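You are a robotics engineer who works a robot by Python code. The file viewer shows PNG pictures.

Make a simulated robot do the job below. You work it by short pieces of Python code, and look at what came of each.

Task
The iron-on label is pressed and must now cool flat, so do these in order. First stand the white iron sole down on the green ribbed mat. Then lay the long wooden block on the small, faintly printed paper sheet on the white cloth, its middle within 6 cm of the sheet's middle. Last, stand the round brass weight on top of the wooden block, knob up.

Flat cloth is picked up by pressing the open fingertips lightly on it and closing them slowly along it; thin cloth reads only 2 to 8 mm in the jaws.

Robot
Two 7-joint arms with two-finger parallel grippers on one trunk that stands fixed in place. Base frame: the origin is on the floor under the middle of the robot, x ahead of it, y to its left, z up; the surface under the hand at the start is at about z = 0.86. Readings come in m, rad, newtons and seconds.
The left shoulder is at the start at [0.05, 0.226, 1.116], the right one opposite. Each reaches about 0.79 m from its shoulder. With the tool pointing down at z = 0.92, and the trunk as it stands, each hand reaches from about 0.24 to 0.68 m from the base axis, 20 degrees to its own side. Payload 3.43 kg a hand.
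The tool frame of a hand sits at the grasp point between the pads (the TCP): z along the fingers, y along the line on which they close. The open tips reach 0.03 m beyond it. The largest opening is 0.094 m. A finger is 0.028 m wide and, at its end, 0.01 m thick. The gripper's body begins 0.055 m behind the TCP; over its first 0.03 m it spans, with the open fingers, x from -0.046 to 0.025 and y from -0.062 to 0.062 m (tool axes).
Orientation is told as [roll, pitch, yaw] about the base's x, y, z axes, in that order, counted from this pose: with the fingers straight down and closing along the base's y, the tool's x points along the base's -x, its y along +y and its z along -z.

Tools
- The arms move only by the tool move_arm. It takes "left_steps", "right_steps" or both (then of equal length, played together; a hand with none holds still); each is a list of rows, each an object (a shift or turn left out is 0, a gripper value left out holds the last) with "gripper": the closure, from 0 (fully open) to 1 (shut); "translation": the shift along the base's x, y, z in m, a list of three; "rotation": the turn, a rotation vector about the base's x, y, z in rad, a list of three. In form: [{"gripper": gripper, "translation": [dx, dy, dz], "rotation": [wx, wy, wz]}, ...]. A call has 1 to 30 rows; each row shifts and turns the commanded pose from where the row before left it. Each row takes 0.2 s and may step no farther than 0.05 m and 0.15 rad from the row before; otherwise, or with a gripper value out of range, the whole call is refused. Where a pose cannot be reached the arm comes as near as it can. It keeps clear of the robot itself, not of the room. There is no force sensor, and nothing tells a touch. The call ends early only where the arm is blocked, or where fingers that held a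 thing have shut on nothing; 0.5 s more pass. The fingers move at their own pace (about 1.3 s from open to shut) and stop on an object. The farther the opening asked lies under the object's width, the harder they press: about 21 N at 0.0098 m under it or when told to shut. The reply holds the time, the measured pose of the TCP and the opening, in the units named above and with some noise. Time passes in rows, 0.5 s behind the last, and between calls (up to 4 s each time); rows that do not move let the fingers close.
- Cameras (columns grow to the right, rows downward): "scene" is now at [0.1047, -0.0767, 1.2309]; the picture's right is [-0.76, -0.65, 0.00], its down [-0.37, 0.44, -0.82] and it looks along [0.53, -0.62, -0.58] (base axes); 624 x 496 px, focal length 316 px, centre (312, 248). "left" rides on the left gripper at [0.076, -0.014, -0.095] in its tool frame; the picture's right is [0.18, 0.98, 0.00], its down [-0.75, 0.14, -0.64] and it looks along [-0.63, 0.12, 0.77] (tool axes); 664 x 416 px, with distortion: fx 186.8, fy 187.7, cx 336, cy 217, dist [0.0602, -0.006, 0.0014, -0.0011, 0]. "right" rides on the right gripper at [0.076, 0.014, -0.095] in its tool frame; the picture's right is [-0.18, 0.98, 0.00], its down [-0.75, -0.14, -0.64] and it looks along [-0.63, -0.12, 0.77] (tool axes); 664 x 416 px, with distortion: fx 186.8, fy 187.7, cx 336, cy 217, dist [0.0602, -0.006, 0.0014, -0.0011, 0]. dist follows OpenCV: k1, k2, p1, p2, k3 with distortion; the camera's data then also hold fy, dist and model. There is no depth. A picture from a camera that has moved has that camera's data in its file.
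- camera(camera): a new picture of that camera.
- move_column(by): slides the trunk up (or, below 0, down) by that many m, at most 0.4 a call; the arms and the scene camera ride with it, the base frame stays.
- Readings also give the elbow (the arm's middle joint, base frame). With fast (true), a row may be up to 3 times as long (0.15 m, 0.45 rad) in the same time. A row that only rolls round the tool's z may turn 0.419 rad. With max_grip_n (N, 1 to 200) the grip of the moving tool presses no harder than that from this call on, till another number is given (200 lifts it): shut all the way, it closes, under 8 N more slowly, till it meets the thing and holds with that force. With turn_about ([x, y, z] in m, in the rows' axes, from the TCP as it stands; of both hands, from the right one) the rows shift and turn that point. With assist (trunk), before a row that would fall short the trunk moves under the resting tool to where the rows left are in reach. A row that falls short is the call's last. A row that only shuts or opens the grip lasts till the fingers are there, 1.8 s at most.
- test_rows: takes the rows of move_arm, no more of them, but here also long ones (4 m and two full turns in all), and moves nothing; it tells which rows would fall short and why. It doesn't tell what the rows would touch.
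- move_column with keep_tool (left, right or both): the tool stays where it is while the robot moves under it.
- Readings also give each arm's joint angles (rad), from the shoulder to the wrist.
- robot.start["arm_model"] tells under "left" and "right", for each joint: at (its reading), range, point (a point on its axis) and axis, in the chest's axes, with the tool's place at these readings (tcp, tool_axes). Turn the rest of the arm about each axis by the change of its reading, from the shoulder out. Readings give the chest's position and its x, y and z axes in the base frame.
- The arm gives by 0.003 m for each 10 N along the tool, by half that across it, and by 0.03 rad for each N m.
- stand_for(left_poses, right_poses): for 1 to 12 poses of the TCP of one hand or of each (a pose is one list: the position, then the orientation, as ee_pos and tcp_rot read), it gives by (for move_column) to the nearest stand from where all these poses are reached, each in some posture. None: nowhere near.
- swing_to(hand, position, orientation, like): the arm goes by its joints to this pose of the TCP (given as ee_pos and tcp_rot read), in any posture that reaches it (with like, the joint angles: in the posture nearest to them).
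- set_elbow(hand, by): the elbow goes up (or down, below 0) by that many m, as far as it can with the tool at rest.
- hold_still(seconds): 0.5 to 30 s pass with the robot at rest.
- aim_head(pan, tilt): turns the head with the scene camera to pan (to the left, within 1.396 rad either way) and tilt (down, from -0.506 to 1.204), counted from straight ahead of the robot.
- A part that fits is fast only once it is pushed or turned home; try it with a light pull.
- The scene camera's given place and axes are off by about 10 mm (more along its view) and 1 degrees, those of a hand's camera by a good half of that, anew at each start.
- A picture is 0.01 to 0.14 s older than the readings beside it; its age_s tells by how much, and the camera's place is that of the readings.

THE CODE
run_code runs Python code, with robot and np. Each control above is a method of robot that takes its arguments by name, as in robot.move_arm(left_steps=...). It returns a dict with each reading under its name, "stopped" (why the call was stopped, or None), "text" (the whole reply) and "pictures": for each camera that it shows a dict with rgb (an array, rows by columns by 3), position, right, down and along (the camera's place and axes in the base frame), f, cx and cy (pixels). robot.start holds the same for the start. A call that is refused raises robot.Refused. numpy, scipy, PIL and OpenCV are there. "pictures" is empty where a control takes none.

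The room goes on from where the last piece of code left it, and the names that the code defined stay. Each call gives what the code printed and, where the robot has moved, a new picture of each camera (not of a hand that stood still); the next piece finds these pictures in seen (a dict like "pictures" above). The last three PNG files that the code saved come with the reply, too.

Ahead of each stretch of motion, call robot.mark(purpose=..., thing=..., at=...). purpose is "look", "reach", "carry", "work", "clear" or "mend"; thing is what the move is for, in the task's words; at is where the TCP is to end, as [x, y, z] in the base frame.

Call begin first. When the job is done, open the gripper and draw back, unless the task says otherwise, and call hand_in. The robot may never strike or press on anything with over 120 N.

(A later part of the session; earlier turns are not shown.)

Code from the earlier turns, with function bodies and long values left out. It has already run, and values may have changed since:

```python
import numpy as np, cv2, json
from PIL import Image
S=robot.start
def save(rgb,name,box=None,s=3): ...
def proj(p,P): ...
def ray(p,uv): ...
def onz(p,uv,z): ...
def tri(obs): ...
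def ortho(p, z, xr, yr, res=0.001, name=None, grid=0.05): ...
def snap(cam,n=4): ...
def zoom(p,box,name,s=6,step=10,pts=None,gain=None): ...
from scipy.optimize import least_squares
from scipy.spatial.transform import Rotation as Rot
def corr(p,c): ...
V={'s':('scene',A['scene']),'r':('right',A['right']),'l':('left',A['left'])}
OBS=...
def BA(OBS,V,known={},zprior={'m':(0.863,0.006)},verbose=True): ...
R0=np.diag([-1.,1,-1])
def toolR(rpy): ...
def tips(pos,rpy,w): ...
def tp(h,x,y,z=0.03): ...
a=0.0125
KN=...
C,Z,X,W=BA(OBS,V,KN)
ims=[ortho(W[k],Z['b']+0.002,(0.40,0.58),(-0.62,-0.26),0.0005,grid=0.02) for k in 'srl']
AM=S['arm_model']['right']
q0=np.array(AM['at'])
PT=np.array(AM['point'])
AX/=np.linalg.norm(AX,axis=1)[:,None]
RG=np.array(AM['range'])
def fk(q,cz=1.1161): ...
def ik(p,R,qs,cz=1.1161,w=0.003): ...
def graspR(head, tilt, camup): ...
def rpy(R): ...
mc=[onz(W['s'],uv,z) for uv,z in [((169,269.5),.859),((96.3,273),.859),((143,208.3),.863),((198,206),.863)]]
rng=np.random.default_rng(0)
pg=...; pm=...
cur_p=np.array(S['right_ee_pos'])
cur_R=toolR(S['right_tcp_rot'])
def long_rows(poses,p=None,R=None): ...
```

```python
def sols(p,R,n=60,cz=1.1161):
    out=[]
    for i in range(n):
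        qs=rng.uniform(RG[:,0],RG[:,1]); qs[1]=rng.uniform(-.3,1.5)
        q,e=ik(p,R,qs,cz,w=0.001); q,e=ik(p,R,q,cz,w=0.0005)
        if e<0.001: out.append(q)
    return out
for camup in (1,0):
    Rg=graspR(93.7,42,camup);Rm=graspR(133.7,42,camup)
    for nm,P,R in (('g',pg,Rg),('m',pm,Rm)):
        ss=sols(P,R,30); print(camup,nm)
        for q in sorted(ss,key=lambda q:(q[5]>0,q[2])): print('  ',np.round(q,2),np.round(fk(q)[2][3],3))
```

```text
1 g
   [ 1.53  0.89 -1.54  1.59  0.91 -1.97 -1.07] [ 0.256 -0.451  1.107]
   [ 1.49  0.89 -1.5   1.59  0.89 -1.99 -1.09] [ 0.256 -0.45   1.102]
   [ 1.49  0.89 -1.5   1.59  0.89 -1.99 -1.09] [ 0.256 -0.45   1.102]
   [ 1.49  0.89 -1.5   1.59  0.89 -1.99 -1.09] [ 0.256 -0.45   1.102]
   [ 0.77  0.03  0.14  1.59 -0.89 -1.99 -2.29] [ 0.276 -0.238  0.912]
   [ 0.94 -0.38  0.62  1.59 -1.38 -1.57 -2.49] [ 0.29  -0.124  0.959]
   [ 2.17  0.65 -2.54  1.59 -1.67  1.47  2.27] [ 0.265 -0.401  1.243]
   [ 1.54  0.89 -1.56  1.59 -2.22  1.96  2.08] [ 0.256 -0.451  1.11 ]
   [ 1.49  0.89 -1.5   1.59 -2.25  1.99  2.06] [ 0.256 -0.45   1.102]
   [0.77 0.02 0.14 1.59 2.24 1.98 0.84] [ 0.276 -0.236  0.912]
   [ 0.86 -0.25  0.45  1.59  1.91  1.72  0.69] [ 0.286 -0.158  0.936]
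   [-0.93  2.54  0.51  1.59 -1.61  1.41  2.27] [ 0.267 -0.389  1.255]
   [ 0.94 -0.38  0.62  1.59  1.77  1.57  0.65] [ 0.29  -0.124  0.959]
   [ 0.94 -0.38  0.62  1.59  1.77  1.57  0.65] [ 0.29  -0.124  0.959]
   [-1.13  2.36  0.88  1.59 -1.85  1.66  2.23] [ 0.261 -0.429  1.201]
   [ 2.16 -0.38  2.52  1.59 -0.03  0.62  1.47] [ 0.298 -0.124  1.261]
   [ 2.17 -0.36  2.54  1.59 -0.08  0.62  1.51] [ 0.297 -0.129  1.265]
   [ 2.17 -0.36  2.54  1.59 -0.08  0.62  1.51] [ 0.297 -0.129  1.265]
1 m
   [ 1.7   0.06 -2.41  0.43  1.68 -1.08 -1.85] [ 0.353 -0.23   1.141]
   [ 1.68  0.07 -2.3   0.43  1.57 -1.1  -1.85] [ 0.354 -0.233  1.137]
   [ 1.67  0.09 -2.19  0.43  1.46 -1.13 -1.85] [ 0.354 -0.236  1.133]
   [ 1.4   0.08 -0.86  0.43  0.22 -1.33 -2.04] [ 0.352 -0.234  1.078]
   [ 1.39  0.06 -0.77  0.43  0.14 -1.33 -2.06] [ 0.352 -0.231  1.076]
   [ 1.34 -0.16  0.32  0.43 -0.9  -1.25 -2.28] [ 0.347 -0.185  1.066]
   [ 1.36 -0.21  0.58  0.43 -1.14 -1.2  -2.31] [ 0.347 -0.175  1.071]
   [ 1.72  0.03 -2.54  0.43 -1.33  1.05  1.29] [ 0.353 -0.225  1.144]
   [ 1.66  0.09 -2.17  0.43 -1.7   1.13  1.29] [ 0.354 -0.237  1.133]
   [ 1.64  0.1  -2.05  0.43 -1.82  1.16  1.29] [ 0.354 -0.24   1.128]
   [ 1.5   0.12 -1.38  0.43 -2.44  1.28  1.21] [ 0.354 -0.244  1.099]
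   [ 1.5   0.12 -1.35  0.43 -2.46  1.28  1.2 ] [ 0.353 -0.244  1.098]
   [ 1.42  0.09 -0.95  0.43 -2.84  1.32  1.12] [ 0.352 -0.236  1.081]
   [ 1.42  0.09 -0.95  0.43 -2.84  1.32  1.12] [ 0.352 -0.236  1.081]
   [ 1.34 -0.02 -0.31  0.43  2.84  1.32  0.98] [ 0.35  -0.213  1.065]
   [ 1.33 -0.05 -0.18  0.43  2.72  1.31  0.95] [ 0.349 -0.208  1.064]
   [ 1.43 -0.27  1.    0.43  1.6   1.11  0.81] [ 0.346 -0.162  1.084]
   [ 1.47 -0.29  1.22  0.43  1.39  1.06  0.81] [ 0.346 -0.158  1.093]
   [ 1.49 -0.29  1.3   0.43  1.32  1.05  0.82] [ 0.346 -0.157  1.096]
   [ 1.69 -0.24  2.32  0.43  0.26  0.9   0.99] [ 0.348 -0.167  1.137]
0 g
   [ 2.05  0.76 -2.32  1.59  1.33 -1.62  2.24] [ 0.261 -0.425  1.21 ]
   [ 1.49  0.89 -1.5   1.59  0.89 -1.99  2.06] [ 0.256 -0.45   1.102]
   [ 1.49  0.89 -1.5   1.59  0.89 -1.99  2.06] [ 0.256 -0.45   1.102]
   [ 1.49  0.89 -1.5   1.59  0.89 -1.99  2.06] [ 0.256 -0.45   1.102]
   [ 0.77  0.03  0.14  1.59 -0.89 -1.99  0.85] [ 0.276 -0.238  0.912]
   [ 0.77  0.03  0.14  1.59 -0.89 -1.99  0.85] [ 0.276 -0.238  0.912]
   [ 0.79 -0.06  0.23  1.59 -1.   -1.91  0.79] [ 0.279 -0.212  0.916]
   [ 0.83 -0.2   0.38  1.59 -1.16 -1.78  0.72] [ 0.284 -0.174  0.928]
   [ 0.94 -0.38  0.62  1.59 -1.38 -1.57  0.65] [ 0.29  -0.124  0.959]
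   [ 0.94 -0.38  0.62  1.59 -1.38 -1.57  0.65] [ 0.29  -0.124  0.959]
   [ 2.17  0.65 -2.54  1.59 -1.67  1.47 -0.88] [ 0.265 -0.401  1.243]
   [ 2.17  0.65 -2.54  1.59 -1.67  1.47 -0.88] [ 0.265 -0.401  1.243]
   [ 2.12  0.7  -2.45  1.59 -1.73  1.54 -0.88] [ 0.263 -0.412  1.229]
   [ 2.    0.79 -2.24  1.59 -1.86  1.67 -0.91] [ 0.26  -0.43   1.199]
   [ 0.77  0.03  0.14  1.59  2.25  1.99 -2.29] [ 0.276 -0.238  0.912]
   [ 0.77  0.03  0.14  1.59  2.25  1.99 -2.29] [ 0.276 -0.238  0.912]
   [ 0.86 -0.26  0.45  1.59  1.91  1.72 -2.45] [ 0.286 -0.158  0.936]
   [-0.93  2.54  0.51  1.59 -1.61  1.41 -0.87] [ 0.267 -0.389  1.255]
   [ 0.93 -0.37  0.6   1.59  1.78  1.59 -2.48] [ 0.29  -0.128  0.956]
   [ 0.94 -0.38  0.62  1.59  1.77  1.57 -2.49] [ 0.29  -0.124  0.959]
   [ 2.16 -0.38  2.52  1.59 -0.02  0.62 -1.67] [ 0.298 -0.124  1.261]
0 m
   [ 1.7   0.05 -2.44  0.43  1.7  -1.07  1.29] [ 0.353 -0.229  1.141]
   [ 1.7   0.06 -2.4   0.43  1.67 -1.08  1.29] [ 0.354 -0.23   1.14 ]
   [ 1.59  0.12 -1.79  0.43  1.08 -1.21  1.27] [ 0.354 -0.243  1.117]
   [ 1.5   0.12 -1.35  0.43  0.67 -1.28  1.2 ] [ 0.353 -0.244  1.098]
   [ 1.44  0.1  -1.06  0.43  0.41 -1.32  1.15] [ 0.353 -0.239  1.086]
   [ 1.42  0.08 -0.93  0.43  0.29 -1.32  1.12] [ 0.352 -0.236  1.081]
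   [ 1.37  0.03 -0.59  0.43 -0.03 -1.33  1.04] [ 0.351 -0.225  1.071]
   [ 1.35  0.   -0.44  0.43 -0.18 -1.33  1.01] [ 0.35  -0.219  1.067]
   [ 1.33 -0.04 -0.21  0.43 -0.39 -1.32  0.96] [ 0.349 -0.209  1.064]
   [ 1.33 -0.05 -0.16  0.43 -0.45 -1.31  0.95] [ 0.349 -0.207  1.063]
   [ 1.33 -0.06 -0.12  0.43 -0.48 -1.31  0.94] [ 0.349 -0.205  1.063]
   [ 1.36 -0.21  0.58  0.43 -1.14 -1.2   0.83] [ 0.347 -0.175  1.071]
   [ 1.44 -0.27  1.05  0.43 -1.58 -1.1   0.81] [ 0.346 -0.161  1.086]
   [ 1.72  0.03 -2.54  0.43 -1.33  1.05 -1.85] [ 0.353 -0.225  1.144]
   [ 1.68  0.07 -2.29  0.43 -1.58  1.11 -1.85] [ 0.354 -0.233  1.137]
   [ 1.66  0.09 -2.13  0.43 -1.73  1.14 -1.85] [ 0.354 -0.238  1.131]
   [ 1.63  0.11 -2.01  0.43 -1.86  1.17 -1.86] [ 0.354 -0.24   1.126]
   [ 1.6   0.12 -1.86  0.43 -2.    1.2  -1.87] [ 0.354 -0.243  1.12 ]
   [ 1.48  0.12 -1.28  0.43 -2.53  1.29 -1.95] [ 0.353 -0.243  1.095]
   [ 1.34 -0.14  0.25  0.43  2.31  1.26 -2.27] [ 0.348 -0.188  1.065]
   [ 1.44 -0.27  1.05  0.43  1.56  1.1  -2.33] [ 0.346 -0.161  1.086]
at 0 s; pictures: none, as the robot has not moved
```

```python
print('dial',tri([(W['s'],(277,218.8)),(W['r'],(300,227.3)),(W['l'],(79,120.5))]))
print('front of dark',tri([(W['s'],(241.5,215)),(W['r'],(332.7,235.7)),(W['l'],(119,149))]))
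print('rear of dark',tri([(W['s'],(292.5,186.3)),(W['r'],(276,244.5))]))
print('sole tip',tri([(W['s'],(232,268.5)),(W['r'],(348.5,207.5)),(W['l'],(188,134.5))]))
# side view on vertical planes along iron
hd=np.radians(93.7); hv=np.array([np.cos(hd),np.sin(hd),0]); nv=np.array([-hv[1],hv[0],0]); o=np.array([0.5035,-0.411,0])
def side(p,off):
    s=np.arange(0.14,-0.14,-0.0004); z=np.arange(1.02,0.86,-0.0004)
    Zz,Ss=np.meshgrid(z,s,indexing='ij')
    P=o+off*nv+Ss.reshape(-1,1)*hv+Zz.reshape(-1,1)*np.array([0,0,1.])
    uv=proj(p,P).reshape(*Zz.shape,2).astype(np.float32)
    im=cv2.remap(p['rgb'],uv[...,0],uv[...,1],cv2.INTER_CUBIC); g=im.copy()
    for zz in np.arange(0.88,1.02,0.02):
        r=int((1.02-zz)/0.0004); cv2.line(g,(0,r),(700,r),(255,255,0),1); cv2.putText(im,'%.2f'%zz,(0,r),0,0.4,(255,0,0),1)
    for ss in np.arange(-0.12,0.13,0.02):
        c=int((0.14-ss)/0.0004); cv2.line(g,(c,0),(c,400),(255,255,0),1); cv2.putText(im,'%.2f'%ss,(c,12),0,0.4,(255,0,0),1)
    return cv2.addWeighted(im,.75,g,.25,0)
Image.fromarray(np.vstack([np.hstack([side(W[k],0.017),side(W[k],0.036)]) for k in 'srl'])).save('a.png')
Rg=graspR(93.7,45,0)
pg=np.array([0.503,-0.404,0.962]); pre=pg+np.array([0,0.04,0.09])
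for qs in ([2.1,.8,-2.3,1.6,-1.7,1.5,-.88],[1.9,.8,-2.0,1.6,-1.9,1.7,-.9]):
    qp,e=ik(pre,Rg,np.array(qs)); print(qp,e)
    for t in np.linspace(0,1,9):
        a,b,pts=fk(q0+(qp-q0)*t); print(round(t,2),a,b[:,2],pts[3],pts[5])
```

```text
dial (array([ 0.4954, -0.4226,  0.9189]), [array([1.2, 0.2]), array([ 1.1, -1.6]), array([-1.9,  3. ])])
front of dark (array([ 0.5023, -0.3432,  0.9611]), [array([-0. ,  0.6]), array([0.1, 0. ]), array([-1.1,  0.3])])
rear of dark (array([ 0.5037, -0.4784,  0.9646]), [array([0.4, 0.3]), array([0.2, 0.4])])
sole tip (array([ 0.499 , -0.3012,  0.8693]), [array([0.4, 0.4]), array([0.2, 0.1]), array([-0.3,  0.3])])
[ 2.22    0.6321 -2.3147  1.5771 -1.6729  1.7614 -0.9324] 1.4291150665587022e-05
0.0 [ 0.2833 -0.2968  1.1619] [ 0.0001  0.     -1.    ] [ 0.0507 -0.4699  1.2988] [ 0.2833 -0.2968  1.3519]
0.12 [ 0.2936 -0.3615  1.1398] [ 0.0584  0.1505 -0.9869] [ 0.0244 -0.503   1.2406] [ 0.2825 -0.3901  1.3273]
0.25 [ 0.3098 -0.3954  1.094 ] [ 0.067   0.2825 -0.9569] [ 0.0289 -0.5235  1.1787] [ 0.2971 -0.4491  1.2758]
0.38 [ 0.3381 -0.3937  1.0414] [ 0.0202  0.3625 -0.9318] [ 0.0619 -0.5303  1.1282] [ 0.3342 -0.4626  1.2185]
0.5 [ 0.3731 -0.3655  0.9978] [-0.0621  0.3511 -0.9343] [ 0.1146 -0.5235  1.101 ] [ 0.3849 -0.4322  1.1753]
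0.62 [ 0.4075 -0.3308  0.9705] [-0.1319  0.2189 -0.9668] [ 0.1738 -0.5042  1.1037] [ 0.4325 -0.3724  1.1542]
0.75 [ 0.4398 -0.3117  0.9633] [-0.1361 -0.035  -0.9901] [ 0.2251 -0.4746  1.136 ] [ 0.4657 -0.3051  1.1514]
0.88 [ 0.4731 -0.3228  0.985 ] [-0.0589 -0.37   -0.9272] [ 0.2565 -0.4371  1.1912] [ 0.4843 -0.2525  1.1611]
1.0 [ 0.503 -0.364  1.052] [ 0.0457 -0.7056 -0.7071] [ 0.2603 -0.3939  1.2589] [ 0.4943 -0.2299  1.1864]
[ 2.0314  0.7312 -2.0137  1.5771 -1.8593  1.9401 -0.9691] 1.1813702392115957e-05
0.0 [ 0.2833 -0.2968  1.1619] [ 0.0001  0.     -1.    ] [ 0.0507 -0.4699  1.2988] [ 0.2833 -0.2968  1.3519]
0.12 [ 0.2931 -0.3643  1.1439] [ 0.0592  0.1037 -0.9928] [ 0.0259 -0.5011  1.245 ] [ 0.2819 -0.3841  1.3325]
0.25 [ 0.306  -0.4068  1.103 ] [ 0.0691  0.1954 -0.9783] [ 0.0273 -0.5215  1.1872] [ 0.2929 -0.4439  1.2889]
0.38 [ 0.3297 -0.4186  1.0531] [ 0.0315  0.2505 -0.9676] [ 0.0538 -0.5301  1.1372] [ 0.3237 -0.4662  1.2369]
0.5 [ 0.3627 -0.4049  1.0094] [-0.0364  0.2349 -0.9713] [ 0.0993 -0.5266  1.1051] [ 0.3697 -0.4495  1.1939]
0.62 [ 0.3994 -0.3792  0.9817] [-0.0981  0.1194 -0.988 ] [ 0.1542 -0.5118  1.0976] [ 0.4181 -0.4019  1.1694]
0.75 [ 0.4359 -0.3574  0.9754] [-0.1103 -0.102  -0.9887] [ 0.207  -0.4872  1.116 ] [ 0.4568 -0.338   1.1633]
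0.88 [ 0.4714 -0.3515  0.996 ] [-0.0521 -0.3994 -0.9153] [ 0.2473 -0.4545  1.1573] [ 0.4813 -0.2756  1.1699]
1.0 [ 0.503 -0.364  1.052] [ 0.0457 -0.7056 -0.7071] [ 0.2672 -0.4157  1.2144] [ 0.4943 -0.2299  1.1864]
at 0 s; pictures: a.png
```

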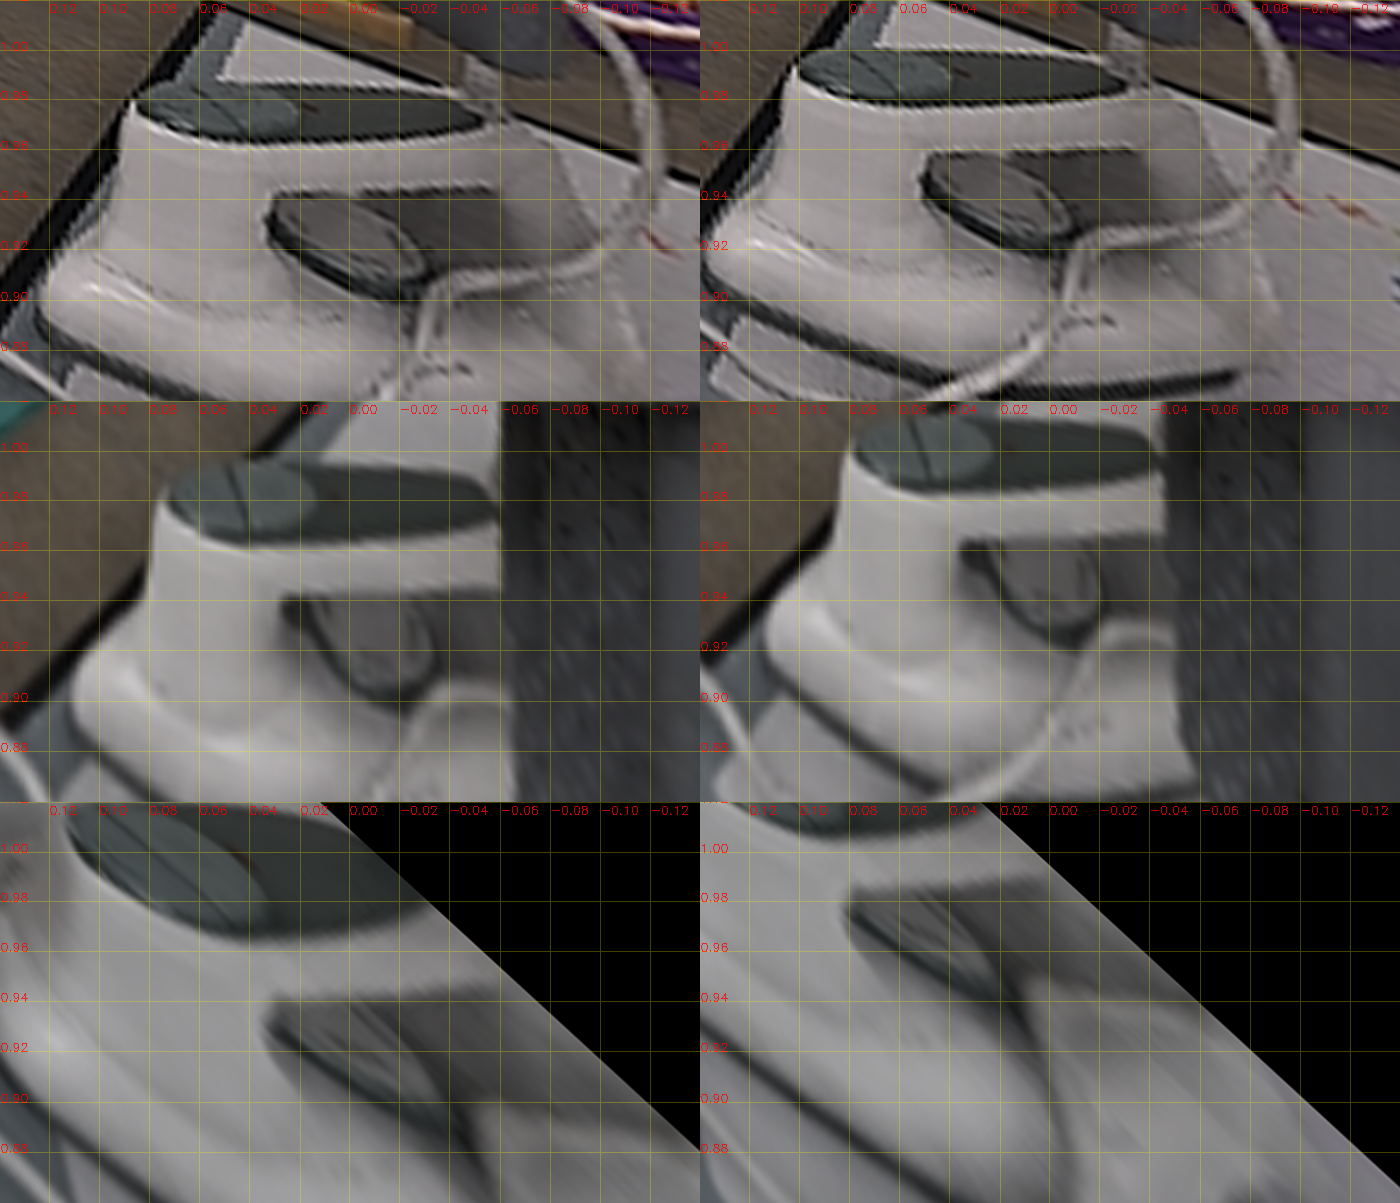

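```python
for tilt in (20,30,45):
  for d in ([0,0.05,0.10],[0,0.05,0.13],[-0.02,0.04,0.12],[-0.04,0.04,0.12]):
    Rp=graspR(92.5,tilt,0); pre=pg+np.array(d)
    qp,e=ik(pre,Rp,np.array([2.1,.8,-2.25,1.6,-1.7,1.5,-.88]))
    path=np.array([fk(q0+(qp-q0)*t)[0] for t in np.linspace(0,1,41)])
    i=path[:,2].argmin(); print(tilt,d,np.round(qp,2),round(e,4),path[i],round(pre[2]-path[i,2],3))
```

```text
20 [0, 0.05, 0.1] [ 2.2   0.78 -2.13  1.47 -1.44  1.71 -1.08] 0.0 [ 0.4457 -0.3283  1.0044] 0.058
20 [0, 0.05, 0.13] [ 2.24  0.76 -2.11  1.42 -1.42  1.76 -1.12] 0.0 [ 0.442  -0.3345  1.0212] 0.071
20 [-0.02, 0.04, 0.12] [ 2.27  0.84 -2.13  1.53 -1.43  1.76 -1.08] 0.0 [ 0.4264 -0.3403  1.0219] 0.06
20 [-0.04, 0.04, 0.12] [ 2.31  0.89 -2.14  1.62 -1.43  1.77 -1.04] 0.0 [ 0.4116 -0.3405  1.0281] 0.054
30 [0, 0.05, 0.1] [ 2.21  0.72 -2.19  1.51 -1.53  1.74 -1.01] 0.0 [ 0.4379 -0.3227  0.9917] 0.07
30 [0, 0.05, 0.13] [ 2.26  0.7  -2.17  1.46 -1.51  1.79 -1.06] 0.0 [ 0.4347 -0.3294  1.0084] 0.084
30 [-0.02, 0.04, 0.12] [ 2.29  0.77 -2.19  1.57 -1.52  1.79 -1.02] 0.0 [ 0.4259 -0.3312  1.0097] 0.072
30 [-0.04, 0.04, 0.12] [ 2.32  0.82 -2.2   1.67 -1.52  1.81 -0.98] 0.0 [ 0.4055 -0.3348  1.0163] 0.066
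45 [0, 0.05, 0.1] [ 2.21  0.61 -2.28  1.55 -1.66  1.81 -0.92] 0.0 [ 0.434  -0.3109  0.9699] 0.092
45 [0, 0.05, 0.13] [ 2.26  0.6  -2.26  1.52 -1.64  1.85 -0.98] 0.0 [ 0.4318 -0.3169  0.9868] 0.105
45 [-0.02, 0.04, 0.12] [ 2.29  0.67 -2.28  1.63 -1.65  1.85 -0.93] 0.0 [ 0.4172 -0.3221  0.9886] 0.093
45 [-0.04, 0.04, 0.12] [ 2.32  0.72 -2.28  1.73 -1.64  1.87 -0.89] 0.0 [ 0.4036 -0.3219  0.9957] 0.086
at 0 s; pictures: none, as the robot has not moved
```

```python
Rp=graspR(92.5,15,0); pre=pg+np.array([-0.015,0.045,0.105])
qp,e=ik(pre,Rp,np.array([2.15,.8,-2.25,1.6,-1.7,1.5,-.88]))
path=np.array([fk(q0+(qp-q0)*t)[0] for t in np.linspace(0,1,11)]);print(qp,e,path)
robot.mark(purpose='reach',thing='white iron',at=[float(v) for v in pg])
r=robot.swing_to(hand='right',position=[float(v) for v in pre],orientation=[float(v) for v in rpy(Rp)],like=[float(v) for v in qp])
print(r['text'])
```

```text
[ 2.239   0.8524 -2.1263  1.5058 -1.3828  1.7016 -1.0964] 2.813494488162854e-05 [[ 0.2833 -0.2968  1.1619]
 [ 0.2904 -0.3453  1.1558]
 [ 0.2992 -0.381   1.1355]
 [ 0.3148 -0.3995  1.1062]
 [ 0.3378 -0.4     1.075 ]
 [ 0.3659 -0.3859  1.0479]
 [ 0.3951 -0.3638  1.0286]
 [ 0.4226 -0.3424  1.0185]
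 [ 0.4475 -0.3307  1.019 ]
 [ 0.4699 -0.3352  1.0332]
 [ 0.488  -0.359   1.067 ]]
t: 4.6
left_ee_pos: [0.4078, -0.0316, 1.157]
left_tcp_rot: [-0.002, 0.001, -0.001]
left_grip_width: 0.094
left_joint angles: [2.215, 0.098, -1.674, 1.312, -0.941, 1.7, -1.918]
left_elbow: [0.2977, 0.2336, 1.2932]
right_ee_pos: [0.489, -0.3598, 1.0677]
right_tcp_rot: [-0.002, -0.261, -1.529]
right_grip_width: 0.0937
right_joint angles: [2.215, 0.862, -2.087, 1.504, -1.401, 1.723, -1.091]
right_elbow: [0.2268, -0.4465, 1.2315]
trunk travel left (down, up): [-0.143, 0.123]
chest position: [0.0, -0.0006, 1.1159]
chest axes: [[1.0, 0.0, 0.0], [0.0, 1.0, -0.0001], [0.0, 0.0001, 1.0]]
head pan, tilt: [-0.869, 0.614]
at 5 s; pictures: scene, right
```

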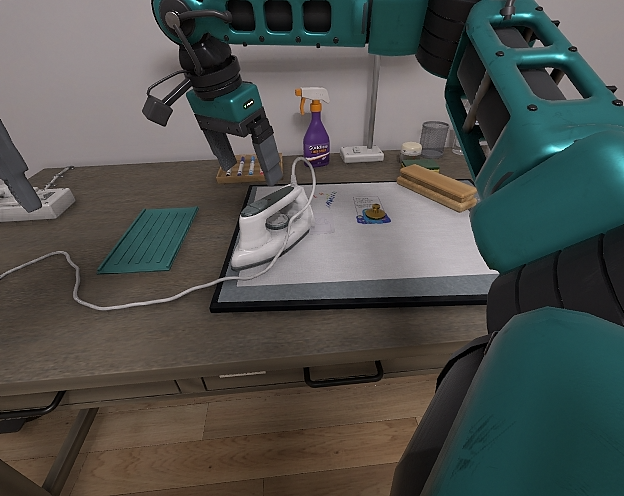

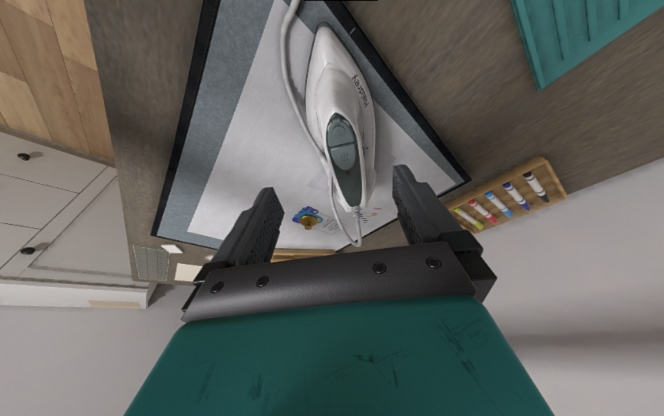

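```python
B={c:snap(c,5) for c in ['scene','right']}
Br=corr(B['right'],C['right']);Bs=corr(B['scene'],C['scene'])
XX=np.array(list(X.values()))
zoom(Br,(260,0,480,260),'a.png',5,pts=proj(Br,XX))
zoom(Br,(440,0,664,260),'b.png',5,pts=proj(Br,XX))
T=tips(r['right_ee_pos'],r['right_tcp_rot'],.094)
zoom(Bs,(130,40,340,240),'c.png',6,pts=proj(Bs,np.vstack([T,Br['position']])))
for n in X: print(n,proj(Br,X[n])[0].round(1))
```

```text
padNL [ 247.7 -109. ]
clNL [278.2  -8.6]
padFL [466.1 179.8]
padFR [304.2 267.9]
lab1 [347.2 224.5]
lab2 [332. 234.]
blue [293.7 220.4]
matNR [ 466.5 -175.3]
matNL [187136.    7560.7]
matFR [542.5  88.1]
led [349.  171.8]
splitN [331.6 146.5]
splitF [356.6 141.4]
bl1 [332. 268.]
bl2 [333.1 260.8]
bl3 [271.1 259.9]
bl4 [274.1 267.5]
mk1 [529.5 173.4]
mk3 [488.7 192.9]
sc1 [401.4 255.3]
sc2 [378.8 265.1]
sc3 [390.1 268.3]
sc4 [412.9 259.3]
knob [306.1 227.6]
at 5 s; pictures: a.png, b.png, c.png
```

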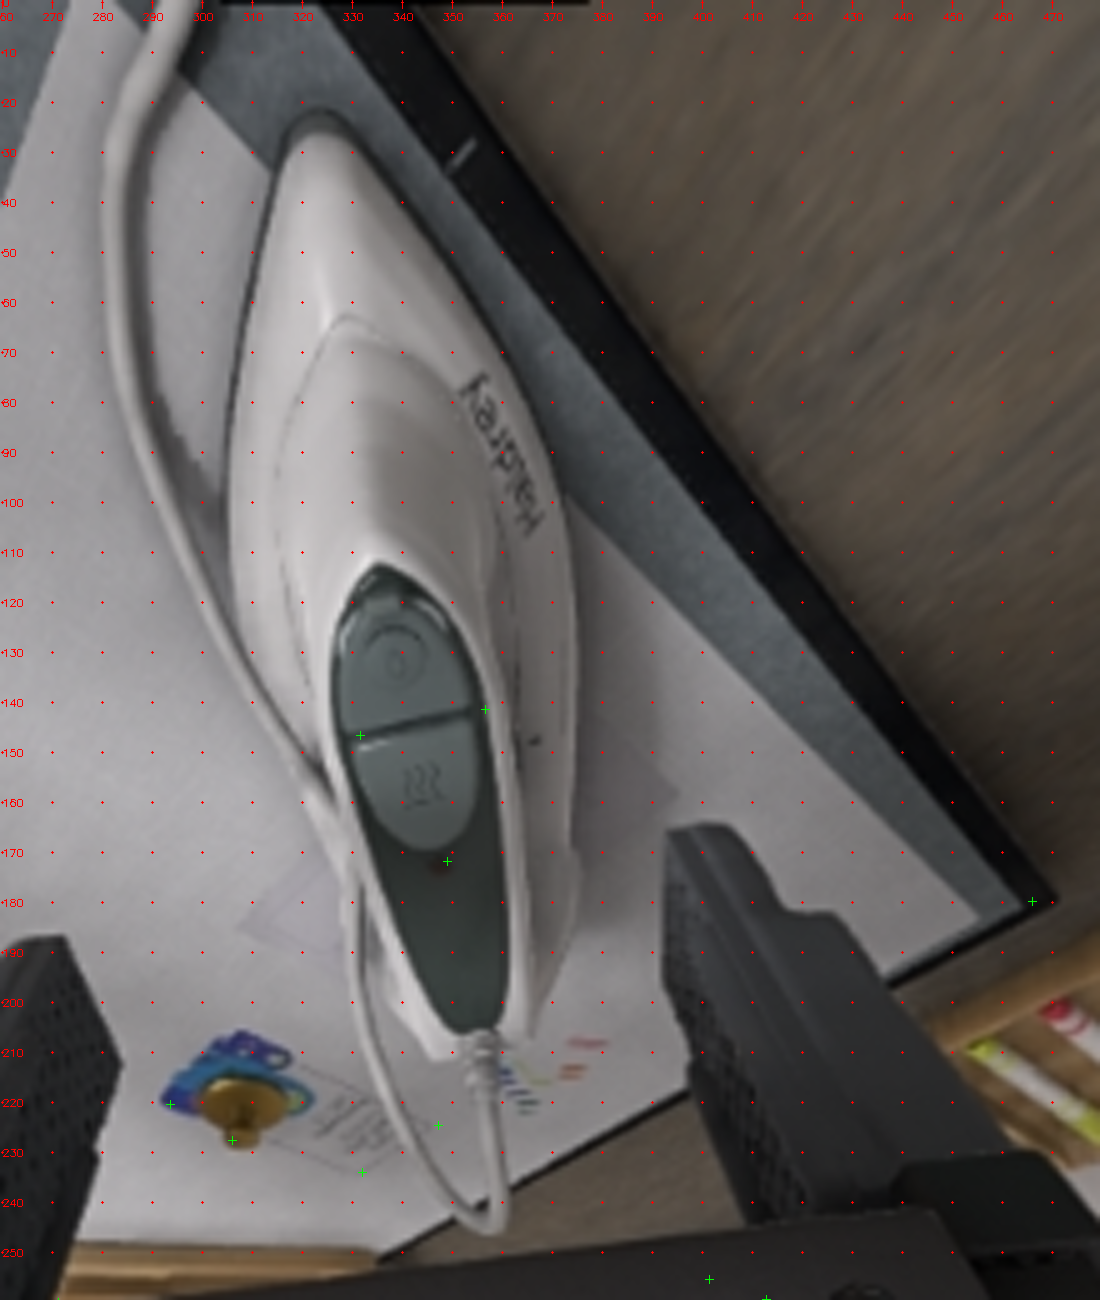

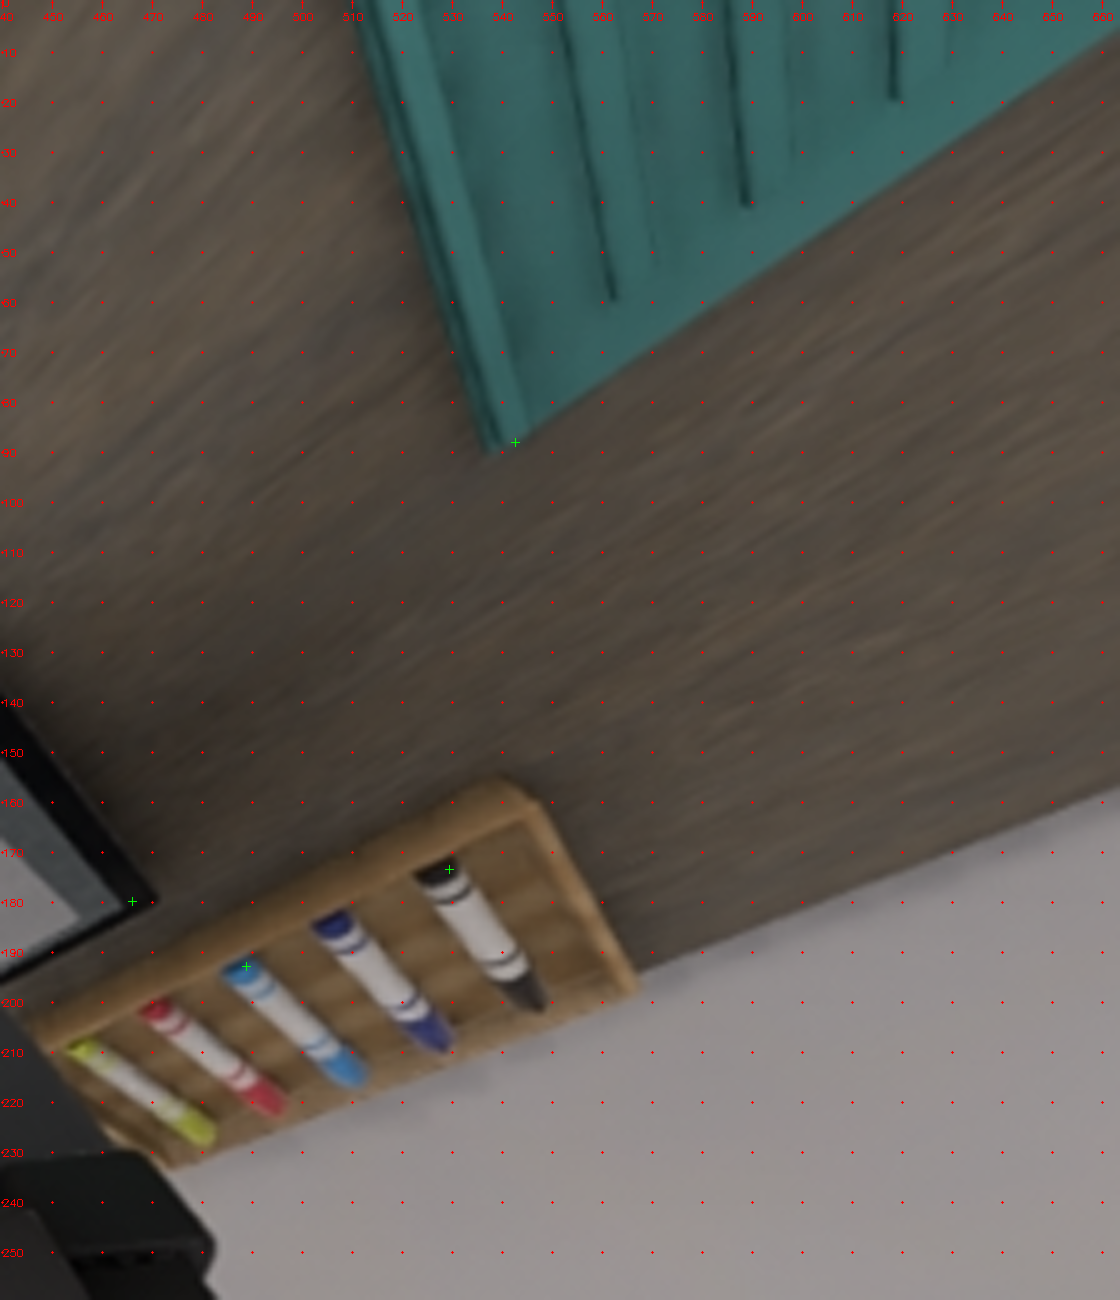

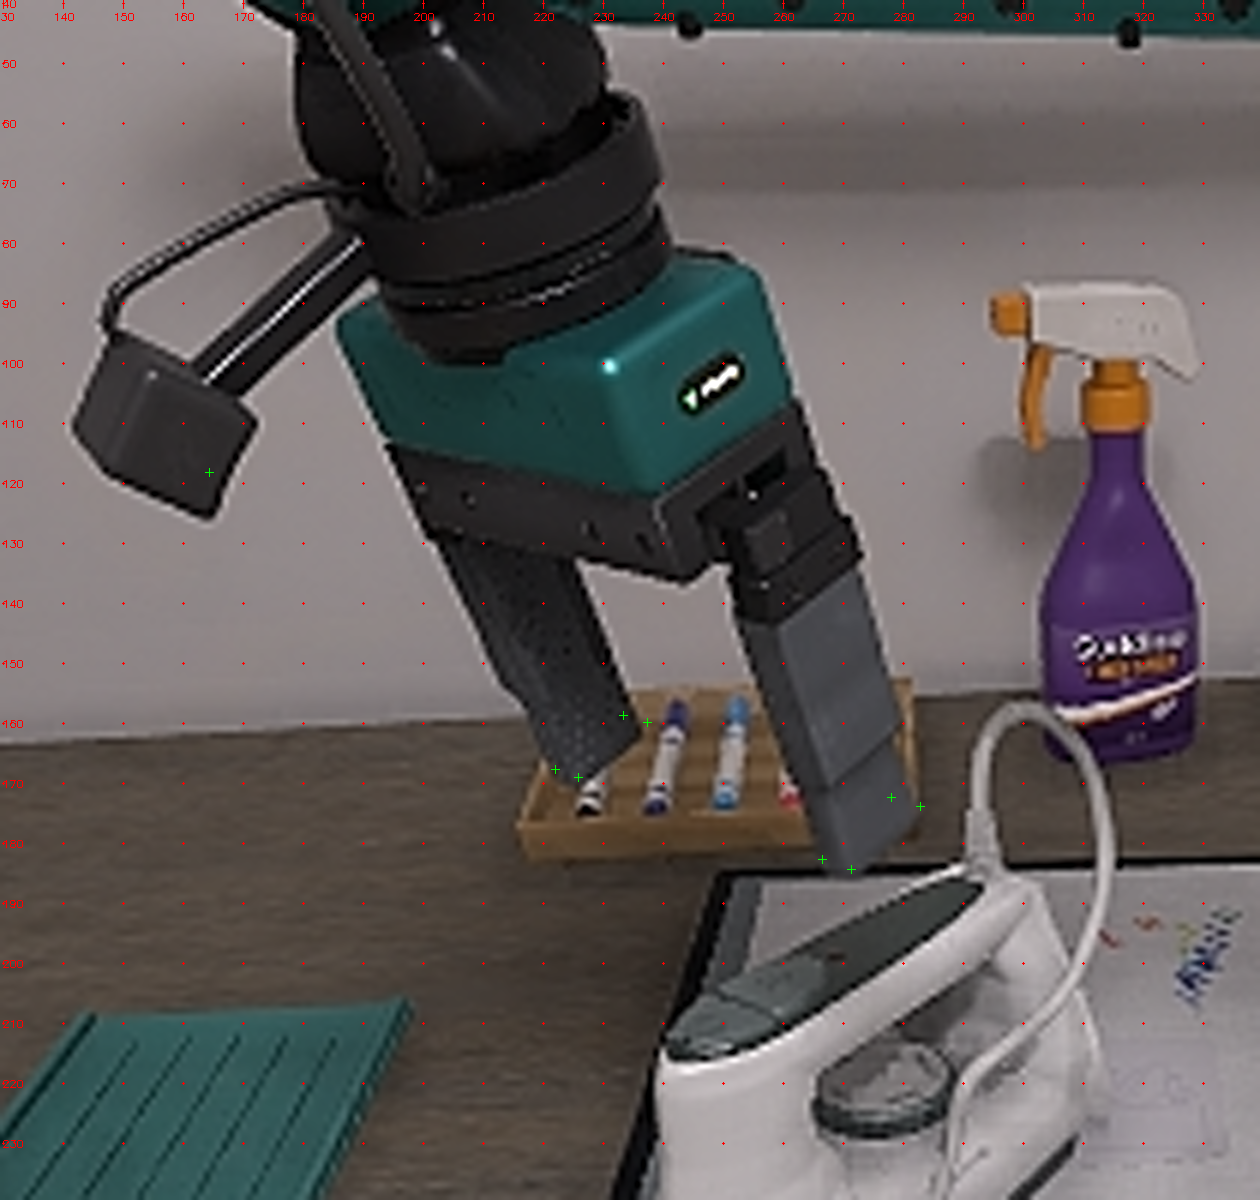

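```python
V['r2']=('right',B['right'])
for n,uv in {'padFL':(464,180.3),'lab2':(332,234.3),'blue':(291.8,220),'matFR':(539.5,90),'led':(347.2,172.5),'splitN':(329.5,148),'splitF':(354.5,142),'mk1':(527,174),'mk3':(487.5,193.3),'knob':(307.7,227)}.items(): OBS[n][0]['r2']=uv
OBS['dF']=({'s':(241.5,215),'r':(332.7,235.7),'l':(119,149),'r2':(335,112)},None)
OBS['dR']=({'s':(292.5,186.3),'r':(276,244.5),'r2':(355.3,206.5)},None)
OBS['tip']=({'s':(232,268.5),'r':(348.5,207.5),'l':(188,134.5),'r2':(323.5,21)},None)
OBS['shNR']=({'s':(334.5,232),'r2':(307,185.3)},'b')
OBS['clFL']=({'s':(257,187.3),'l':(91.5,206),'r2':(455.5,183)},'b')
KN['s'].pop(2)
def tp2(r,x,y,z=.03): return np.array(r['right_ee_pos'])+toolR(r['right_tcp_rot'])@np.array([x,y,z])
KN['s']+=[(tp2(r,.0125,.047),(225.5,170.5),1.2),(tp2(r,-.0125,.047),(236.5,162),1.2)]
C,Z,X,W=BA(OBS,V,KN)
ims=[ortho(W['r2'],z,(0.42,0.58),(-0.60,-0.26),0.0004,grid=0.02) for z in (X['led'][2],0.875)]
Image.fromarray(np.vstack(ims)).save('a.png')
for a,b in (('tip','dR'),('dF','dR')):
    d=X[a]-X[b];print(np.degrees(np.arctan2(d[1],d[0])))
zm=Z['m']
mc=np.array([onz(W['s'],uv,z) for uv,z in [((169,269.5),zm),((96.3,273),zm),((143,208.3),zm+.004),((198,206),zm+.004)]])
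print(mc,mc.mean(0)); d=mc[0]+mc[1]-mc[2]-mc[3];print(np.degrees(np.arctan2(d[1],d[0])),np.linalg.norm(d)/2)
```

```text
cost 30.12405286467046
{'scene': array([-0.011 ,  0.0019, -0.0201, -0.0208,  0.0011,  0.0215]), 'right': array([ 0.0001, -0.0007, -0.0082,  0.0017,  0.0023,  0.0001]), 'left': array([ 0.002 , -0.0017, -0.0031, -0.001 , -0.0017, -0.0075])} {'b': np.float64(0.8719751809802864), 'k': np.float64(0.9159541064786152), 'm': np.float64(0.8618575048248955), 'p': np.float64(0.8825235913266366)}
padNL [ 0.4524 -0.2332  0.8718] {'s': (0.0, -0.0), 'r': (0.3, -0.0), 'l': (-0.2, 0.0)}
clNL [ 0.4558 -0.2764  0.8719] {'s': (0.5, -0.2), 'r': (0.4, -0.1), 'l': (0.1, 0.2)}
padFL [ 0.7327 -0.5593  0.8721] {'s': (0.4, -0.1), 'l': (0.2, -0.1), 'r2': (0.1, 0.1)}
padFR [ 0.2898 -0.9441  0.872 ] {'s': (0.4, -0.0), 'r': (0.1, 0.1)}
lab1 [ 0.4834 -0.673   0.872 ] {'s': (0.0, 0.2), 'r': (-0.0, 0.1)}
lab2 [ 0.4372 -0.7143  0.8716] {'s': (-0.6, -0.1), 'r': (-0.2, 0.2), 'r2': (-0.6, -0.0)}
blue [ 0.3517 -0.6244  0.872 ] {'s': (0.1, -0.0), 'r': (0.3, -0.3), 'r2': (0.2, 0.5)}
matNR [ 0.6015 -0.2324  0.8618] {'s': (0.1, -0.1), 'r': (0.2, -0.0)}
matNL [ 0.6991 -0.1425  0.8619] {'s': (0.3, -0.1), 'l': (0.8, 0.1)}
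matFR [ 0.7721 -0.413   0.8592] {'s': (0.4, -0.2), 'l': (0.0, -0.0), 'r2': (0.1, -0.1)}
led [ 0.5017 -0.41    0.9668] {'s': (0.0, 0.3), 'l': (0.0, 0.3), 'r2': (-0.2, 0.2)}
splitN [ 0.4862 -0.3732  0.9662] {'s': (-0.3, -1.3), 'r': (-0.8, -0.3), 'l': (0.1, -0.2), 'r2': (0.0, -0.2)}
splitF [ 0.5128 -0.3706  0.9672] {'s': (-0.3, 0.0), 'r': (-0.2, -0.3), 'l': (0.1, 0.2), 'r2': (-0.1, 0.3)}
bl1 [ 0.4124 -0.8578  0.9159] {'s': (0.2, -0.1), 'r': (0.1, 0.1)}
bl2 [ 0.4249 -0.799   0.9159] {'s': (-0.2, -0.1), 'r': (-0.1, -0.2)}
bl3 [ 0.2507 -0.744   0.916 ] {'s': (-0.1, 0.0), 'r': (-0.0, -0.0)}
bl4 [ 0.2357 -0.801   0.916 ] {'s': (-0.7, 0.2), 'r': (-0.2, -0.1)}
mk1 [ 0.8491 -0.5681  0.8699] {'s': (-0.1, 0.3), 'l': (-0.2, 0.0), 'r2': (0.1, -0.0)}
mk3 [ 0.7997 -0.6118  0.8722] {'s': (-0.1, 0.3), 'l': (0.0, 0.4), 'r2': (-0.2, 0.2)}
sc1 [ 0.65   -0.892   0.8825] {'s': (-0.1, 0.0), 'r': (-0.1, -0.0)}
sc2 [ 0.5755 -0.9661  0.8825] {'s': (-0.3, -0.1), 'r': (-0.2, -0.2)}
sc3 [ 0.6226 -1.0129  0.8826] {'s': (-0.4, 0.1), 'r': (-0.2, -0.1)}
sc4 [ 0.6972 -0.9388  0.8825] {'s': (0.5, -0.1), 'r': (0.3, 0.2)}
knob [ 0.3923 -0.6248  0.8967] {'s': (0.1, 0.6), 'r': (-0.0, 0.8), 'r2': (-0.2, 0.1)}
dF [ 0.4975 -0.3384  0.9666] {'s': (-0.7, 0.5), 'r': (1.5, -0.4), 'l': (-0.7, -0.4), 'r2': (0.4, 0.1)}
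dR [ 0.5081 -0.4815  0.9637] {'s': (-0.0, 0.1), 'r': (-0.3, 1.1), 'r2': (-0.2, -0.3)}
tip [ 0.4958 -0.2989  0.8746] {'s': (0.1, 0.2), 'r': (0.7, -0.1), 'l': (-0.2, 0.1), 'r2': (0.0, 0.1)}
shNR [ 0.4213 -0.5115  0.8726] {'s': (0.4, 0.3), 'r2': (0.4, -0.3)}
clFL [ 0.7186 -0.5636  0.8718] {'s': (-0.1, -0.7), 'l': (-0.1, -0.5), 'r2': (0.1, -0.2)}
93.82720921341844
94.23590463302749
[[ 0.6011 -0.2321  0.8619]
 [ 0.6993 -0.142   0.8619]
 [ 0.8612 -0.3166  0.8659]
 [ 0.7628 -0.4071  0.8659]] [ 0.7311 -0.2745  0.8639]
132.78404289378403 0.23824187350033318
at 5 s; pictures: a.png
```

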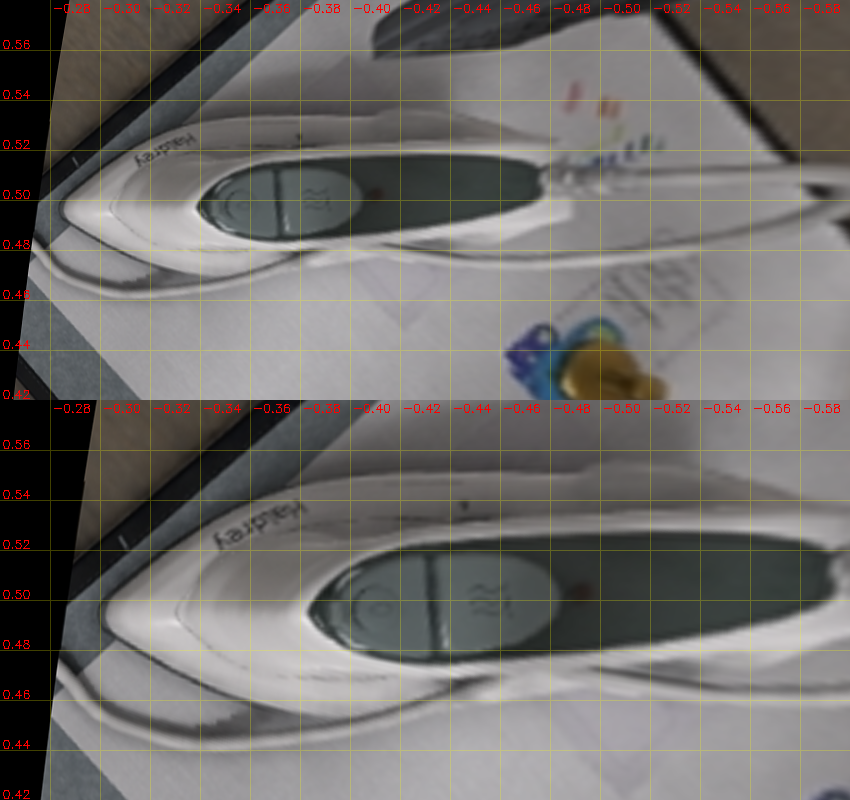

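```python
from scipy.interpolate import PchipInterpolator
from scipy.spatial.transform import Slerp
last=r
def state(): return np.array(last['right_ee_pos']),toolR(last['right_tcp_rot'])
def plan(way,step=0.03,rstep=0.1,grip=None,start=None,g0=None):
    p,R=state() if start is None else start
    Ps=np.array([p]+[w[0] for w in way]); Rs=Rot.from_matrix(np.array([R]+[w[1] for w in way]))
    seg=np.maximum(np.linalg.norm(np.diff(Ps,axis=0),axis=1)/step,(Rs[1:]*Rs[:-1].inv()).magnitude()/rstep)
    u=np.concatenate([[0],np.cumsum(np.maximum(seg,1e-3))]); n=max(2,int(np.ceil(u[-1]))+2)
    v=np.minimum(1,np.minimum(np.arange(1,n+1),np.arange(n,0,-1))/3.); t=np.concatenate([[0],np.cumsum(v)]); t=np.clip(t/t[-1]*u[-1],0,u[-1])
    PP=PchipInterpolator(u,Ps)(t); RR=Slerp(u,Rs)(t); rows=[]
    for i in range(n):
        row={'translation':[float(a) for a in PP[i+1]-PP[i]],'rotation':[float(a) for a in (RR[i+1]*RR[i].inv()).as_rotvec()]}
        if grip is not None: row['gripper']=float(grip)
        rows.append(row)
    return rows
def go(rows,**k):
    global last
    last=robot.move_arm(right_steps=rows,**k)
    print({a:last[a] for a in ['stopped','t','right_ee_pos','right_tcp_rot','right_grip_width','right_joint angles','right_elbow','chest position']})
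    return last
Rg=graspR(94,45,0); pg=np.array([0.502,-0.405,0.962])
Rm=graspR(133,45,0); pm=np.array([0.729,-0.271,0.954])
way=[(pg+[-0.002,0.03,0.04],graspR(94,42,0)),(pg,Rg),(pg+[0.004,0,0.028],Rg),(np.array([0.62,-0.34,0.995]),graspR(115,45,0)),(pm+[0,0,0.028],Rm),(pm,Rm)]
print(robot.test_rows(right_steps=long_rows(way,*state()))['text'])
q=np.array(last['right_joint angles'])
for P,R in way:
    q,e=ik(P,R,q);print(q.round(2),round(e,4),fk(q)[2][3])
```

```text
every row is in reach
[ 2.11  0.71 -2.27  1.61 -1.75  1.71 -0.89] 0.0 [ 0.2624 -0.4137  1.2278]
[ 2.04  0.74 -2.33  1.6  -1.85  1.64 -0.87] 0.0 [ 0.2652 -0.4205  1.2095]
[ 2.09  0.74 -2.32  1.58 -1.82  1.67 -0.92] 0.0 [ 0.2609 -0.4196  1.2204]
[ 1.95  0.47 -2.24  1.22 -1.85  1.43 -1.28] 0.0001 [ 0.3121 -0.3508  1.2084]
[ 1.7   0.11 -2.14  0.5  -1.78  1.16 -1.8 ] 0.0003 [ 0.3525 -0.2443  1.1455]
[ 1.65  0.11 -2.16  0.48 -1.8   1.13 -1.77] 0.0 [ 0.3538 -0.2415  1.13  ]
at 5 s; pictures: scene
```

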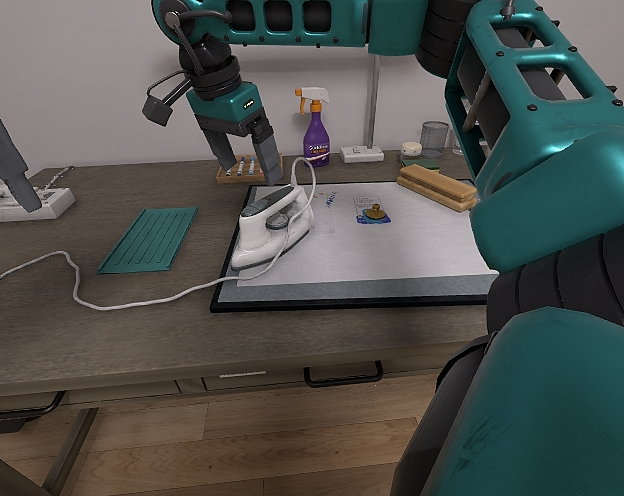

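```python
robot.mark(purpose='reach',thing='white iron',at=[float(v) for v in pg])
rows=plan(way[:2],step=0.02,rstep=0.1,grip=0.25); print(len(rows))
go(rows)
B={c:snap(c,3) for c in ['scene','right']}
zoom(B['scene'],(150,130,350,290),'a.png',6)
```

```text
10
{'stopped': None, 't': 6.9, 'right_ee_pos': [0.5011, -0.4048, 0.9618], 'right_tcp_rot': [0.004, -0.786, -1.504], 'right_grip_width': 0.0711, 'right_joint angles': [2.005, 0.766, -2.278, 1.604, -1.881, 1.669, -0.878], 'right_elbow': [0.2637, -0.4231, 1.2039], 'chest position': [0.0001, -0.0008, 1.1162]}
at 7 s; pictures: scene, right, a.png
```

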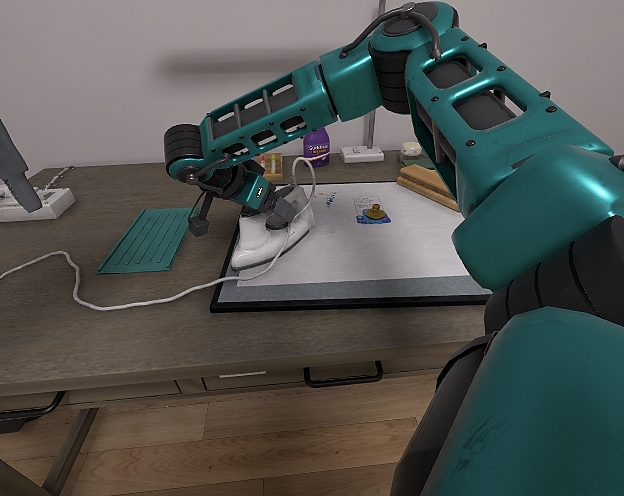

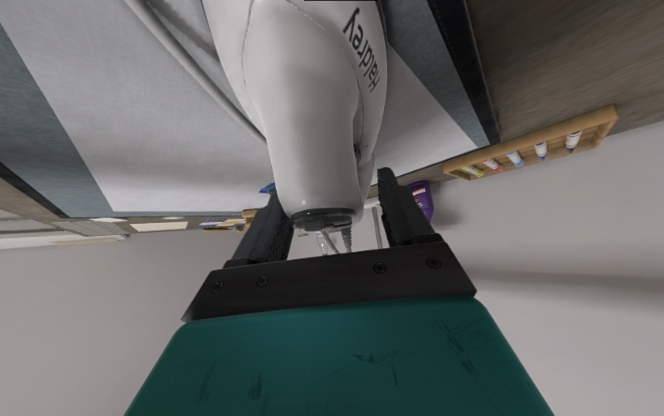

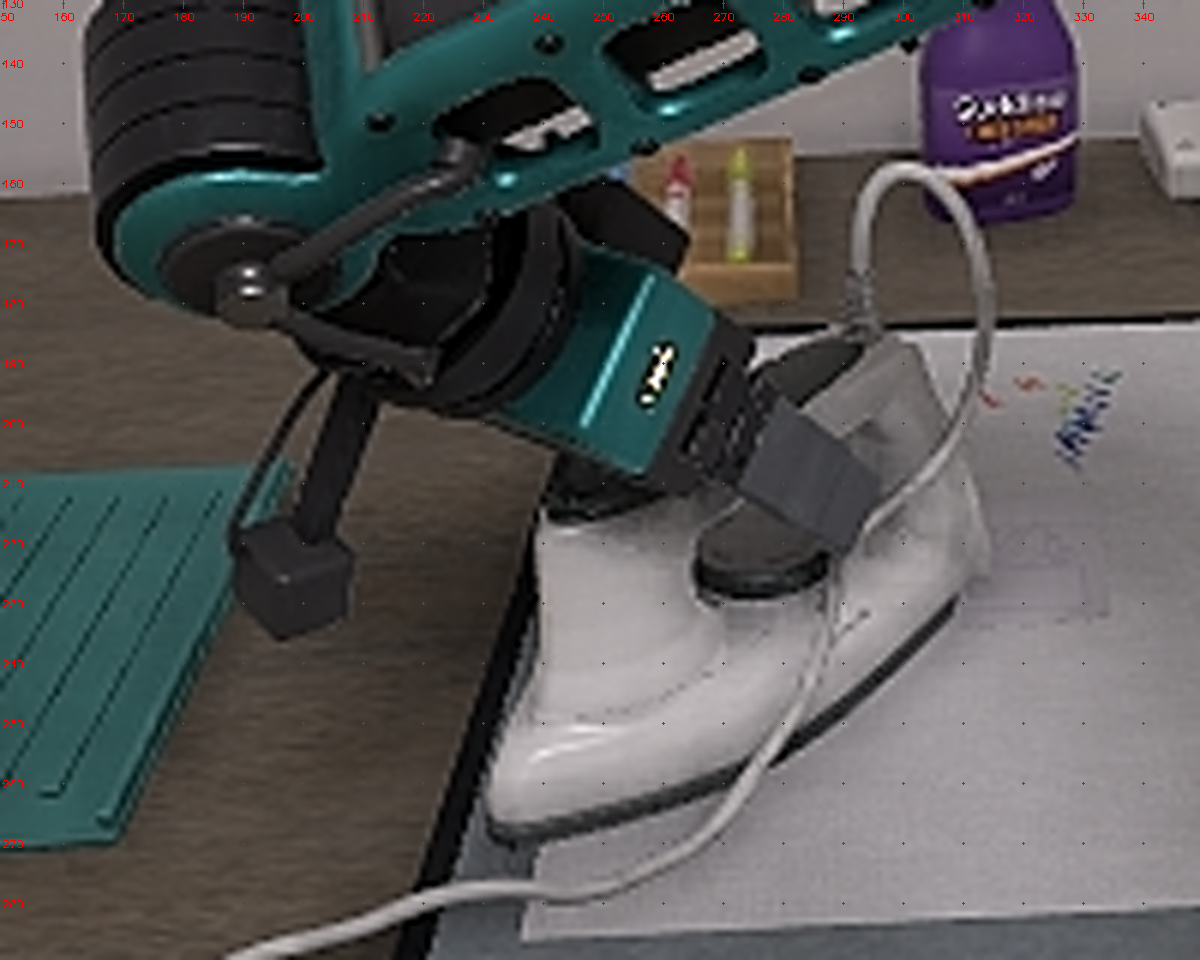

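```python
Br=corr(B['right'],C['right']); print(proj(Br,[X['dF'],X['dR'],X['splitN'],X['splitF']]))
go([{'gripper':1.0}])
G={c:snap(c,3) for c in ['scene','right']}; gpose=state()
zoom(G['scene'],(150,130,350,290),'a.png',6)
```

```text
[[310.9147 214.5599]
 [345.1316 223.964 ]
 [302.6515 223.5   ]
 [352.5724 218.0711]]
{'stopped': None, 't': 8.1, 'right_ee_pos': [0.5012, -0.4047, 0.962], 'right_tcp_rot': [0.004, -0.786, -1.504], 'right_grip_width': 0.0455, 'right_joint angles': [2.005, 0.766, -2.278, 1.604, -1.881, 1.67, -0.878], 'right_elbow': [0.2637, -0.4231, 1.2039], 'chest position': [0.0, -0.0007, 1.1162]}
at 8 s; pictures: scene, right, a.png
```

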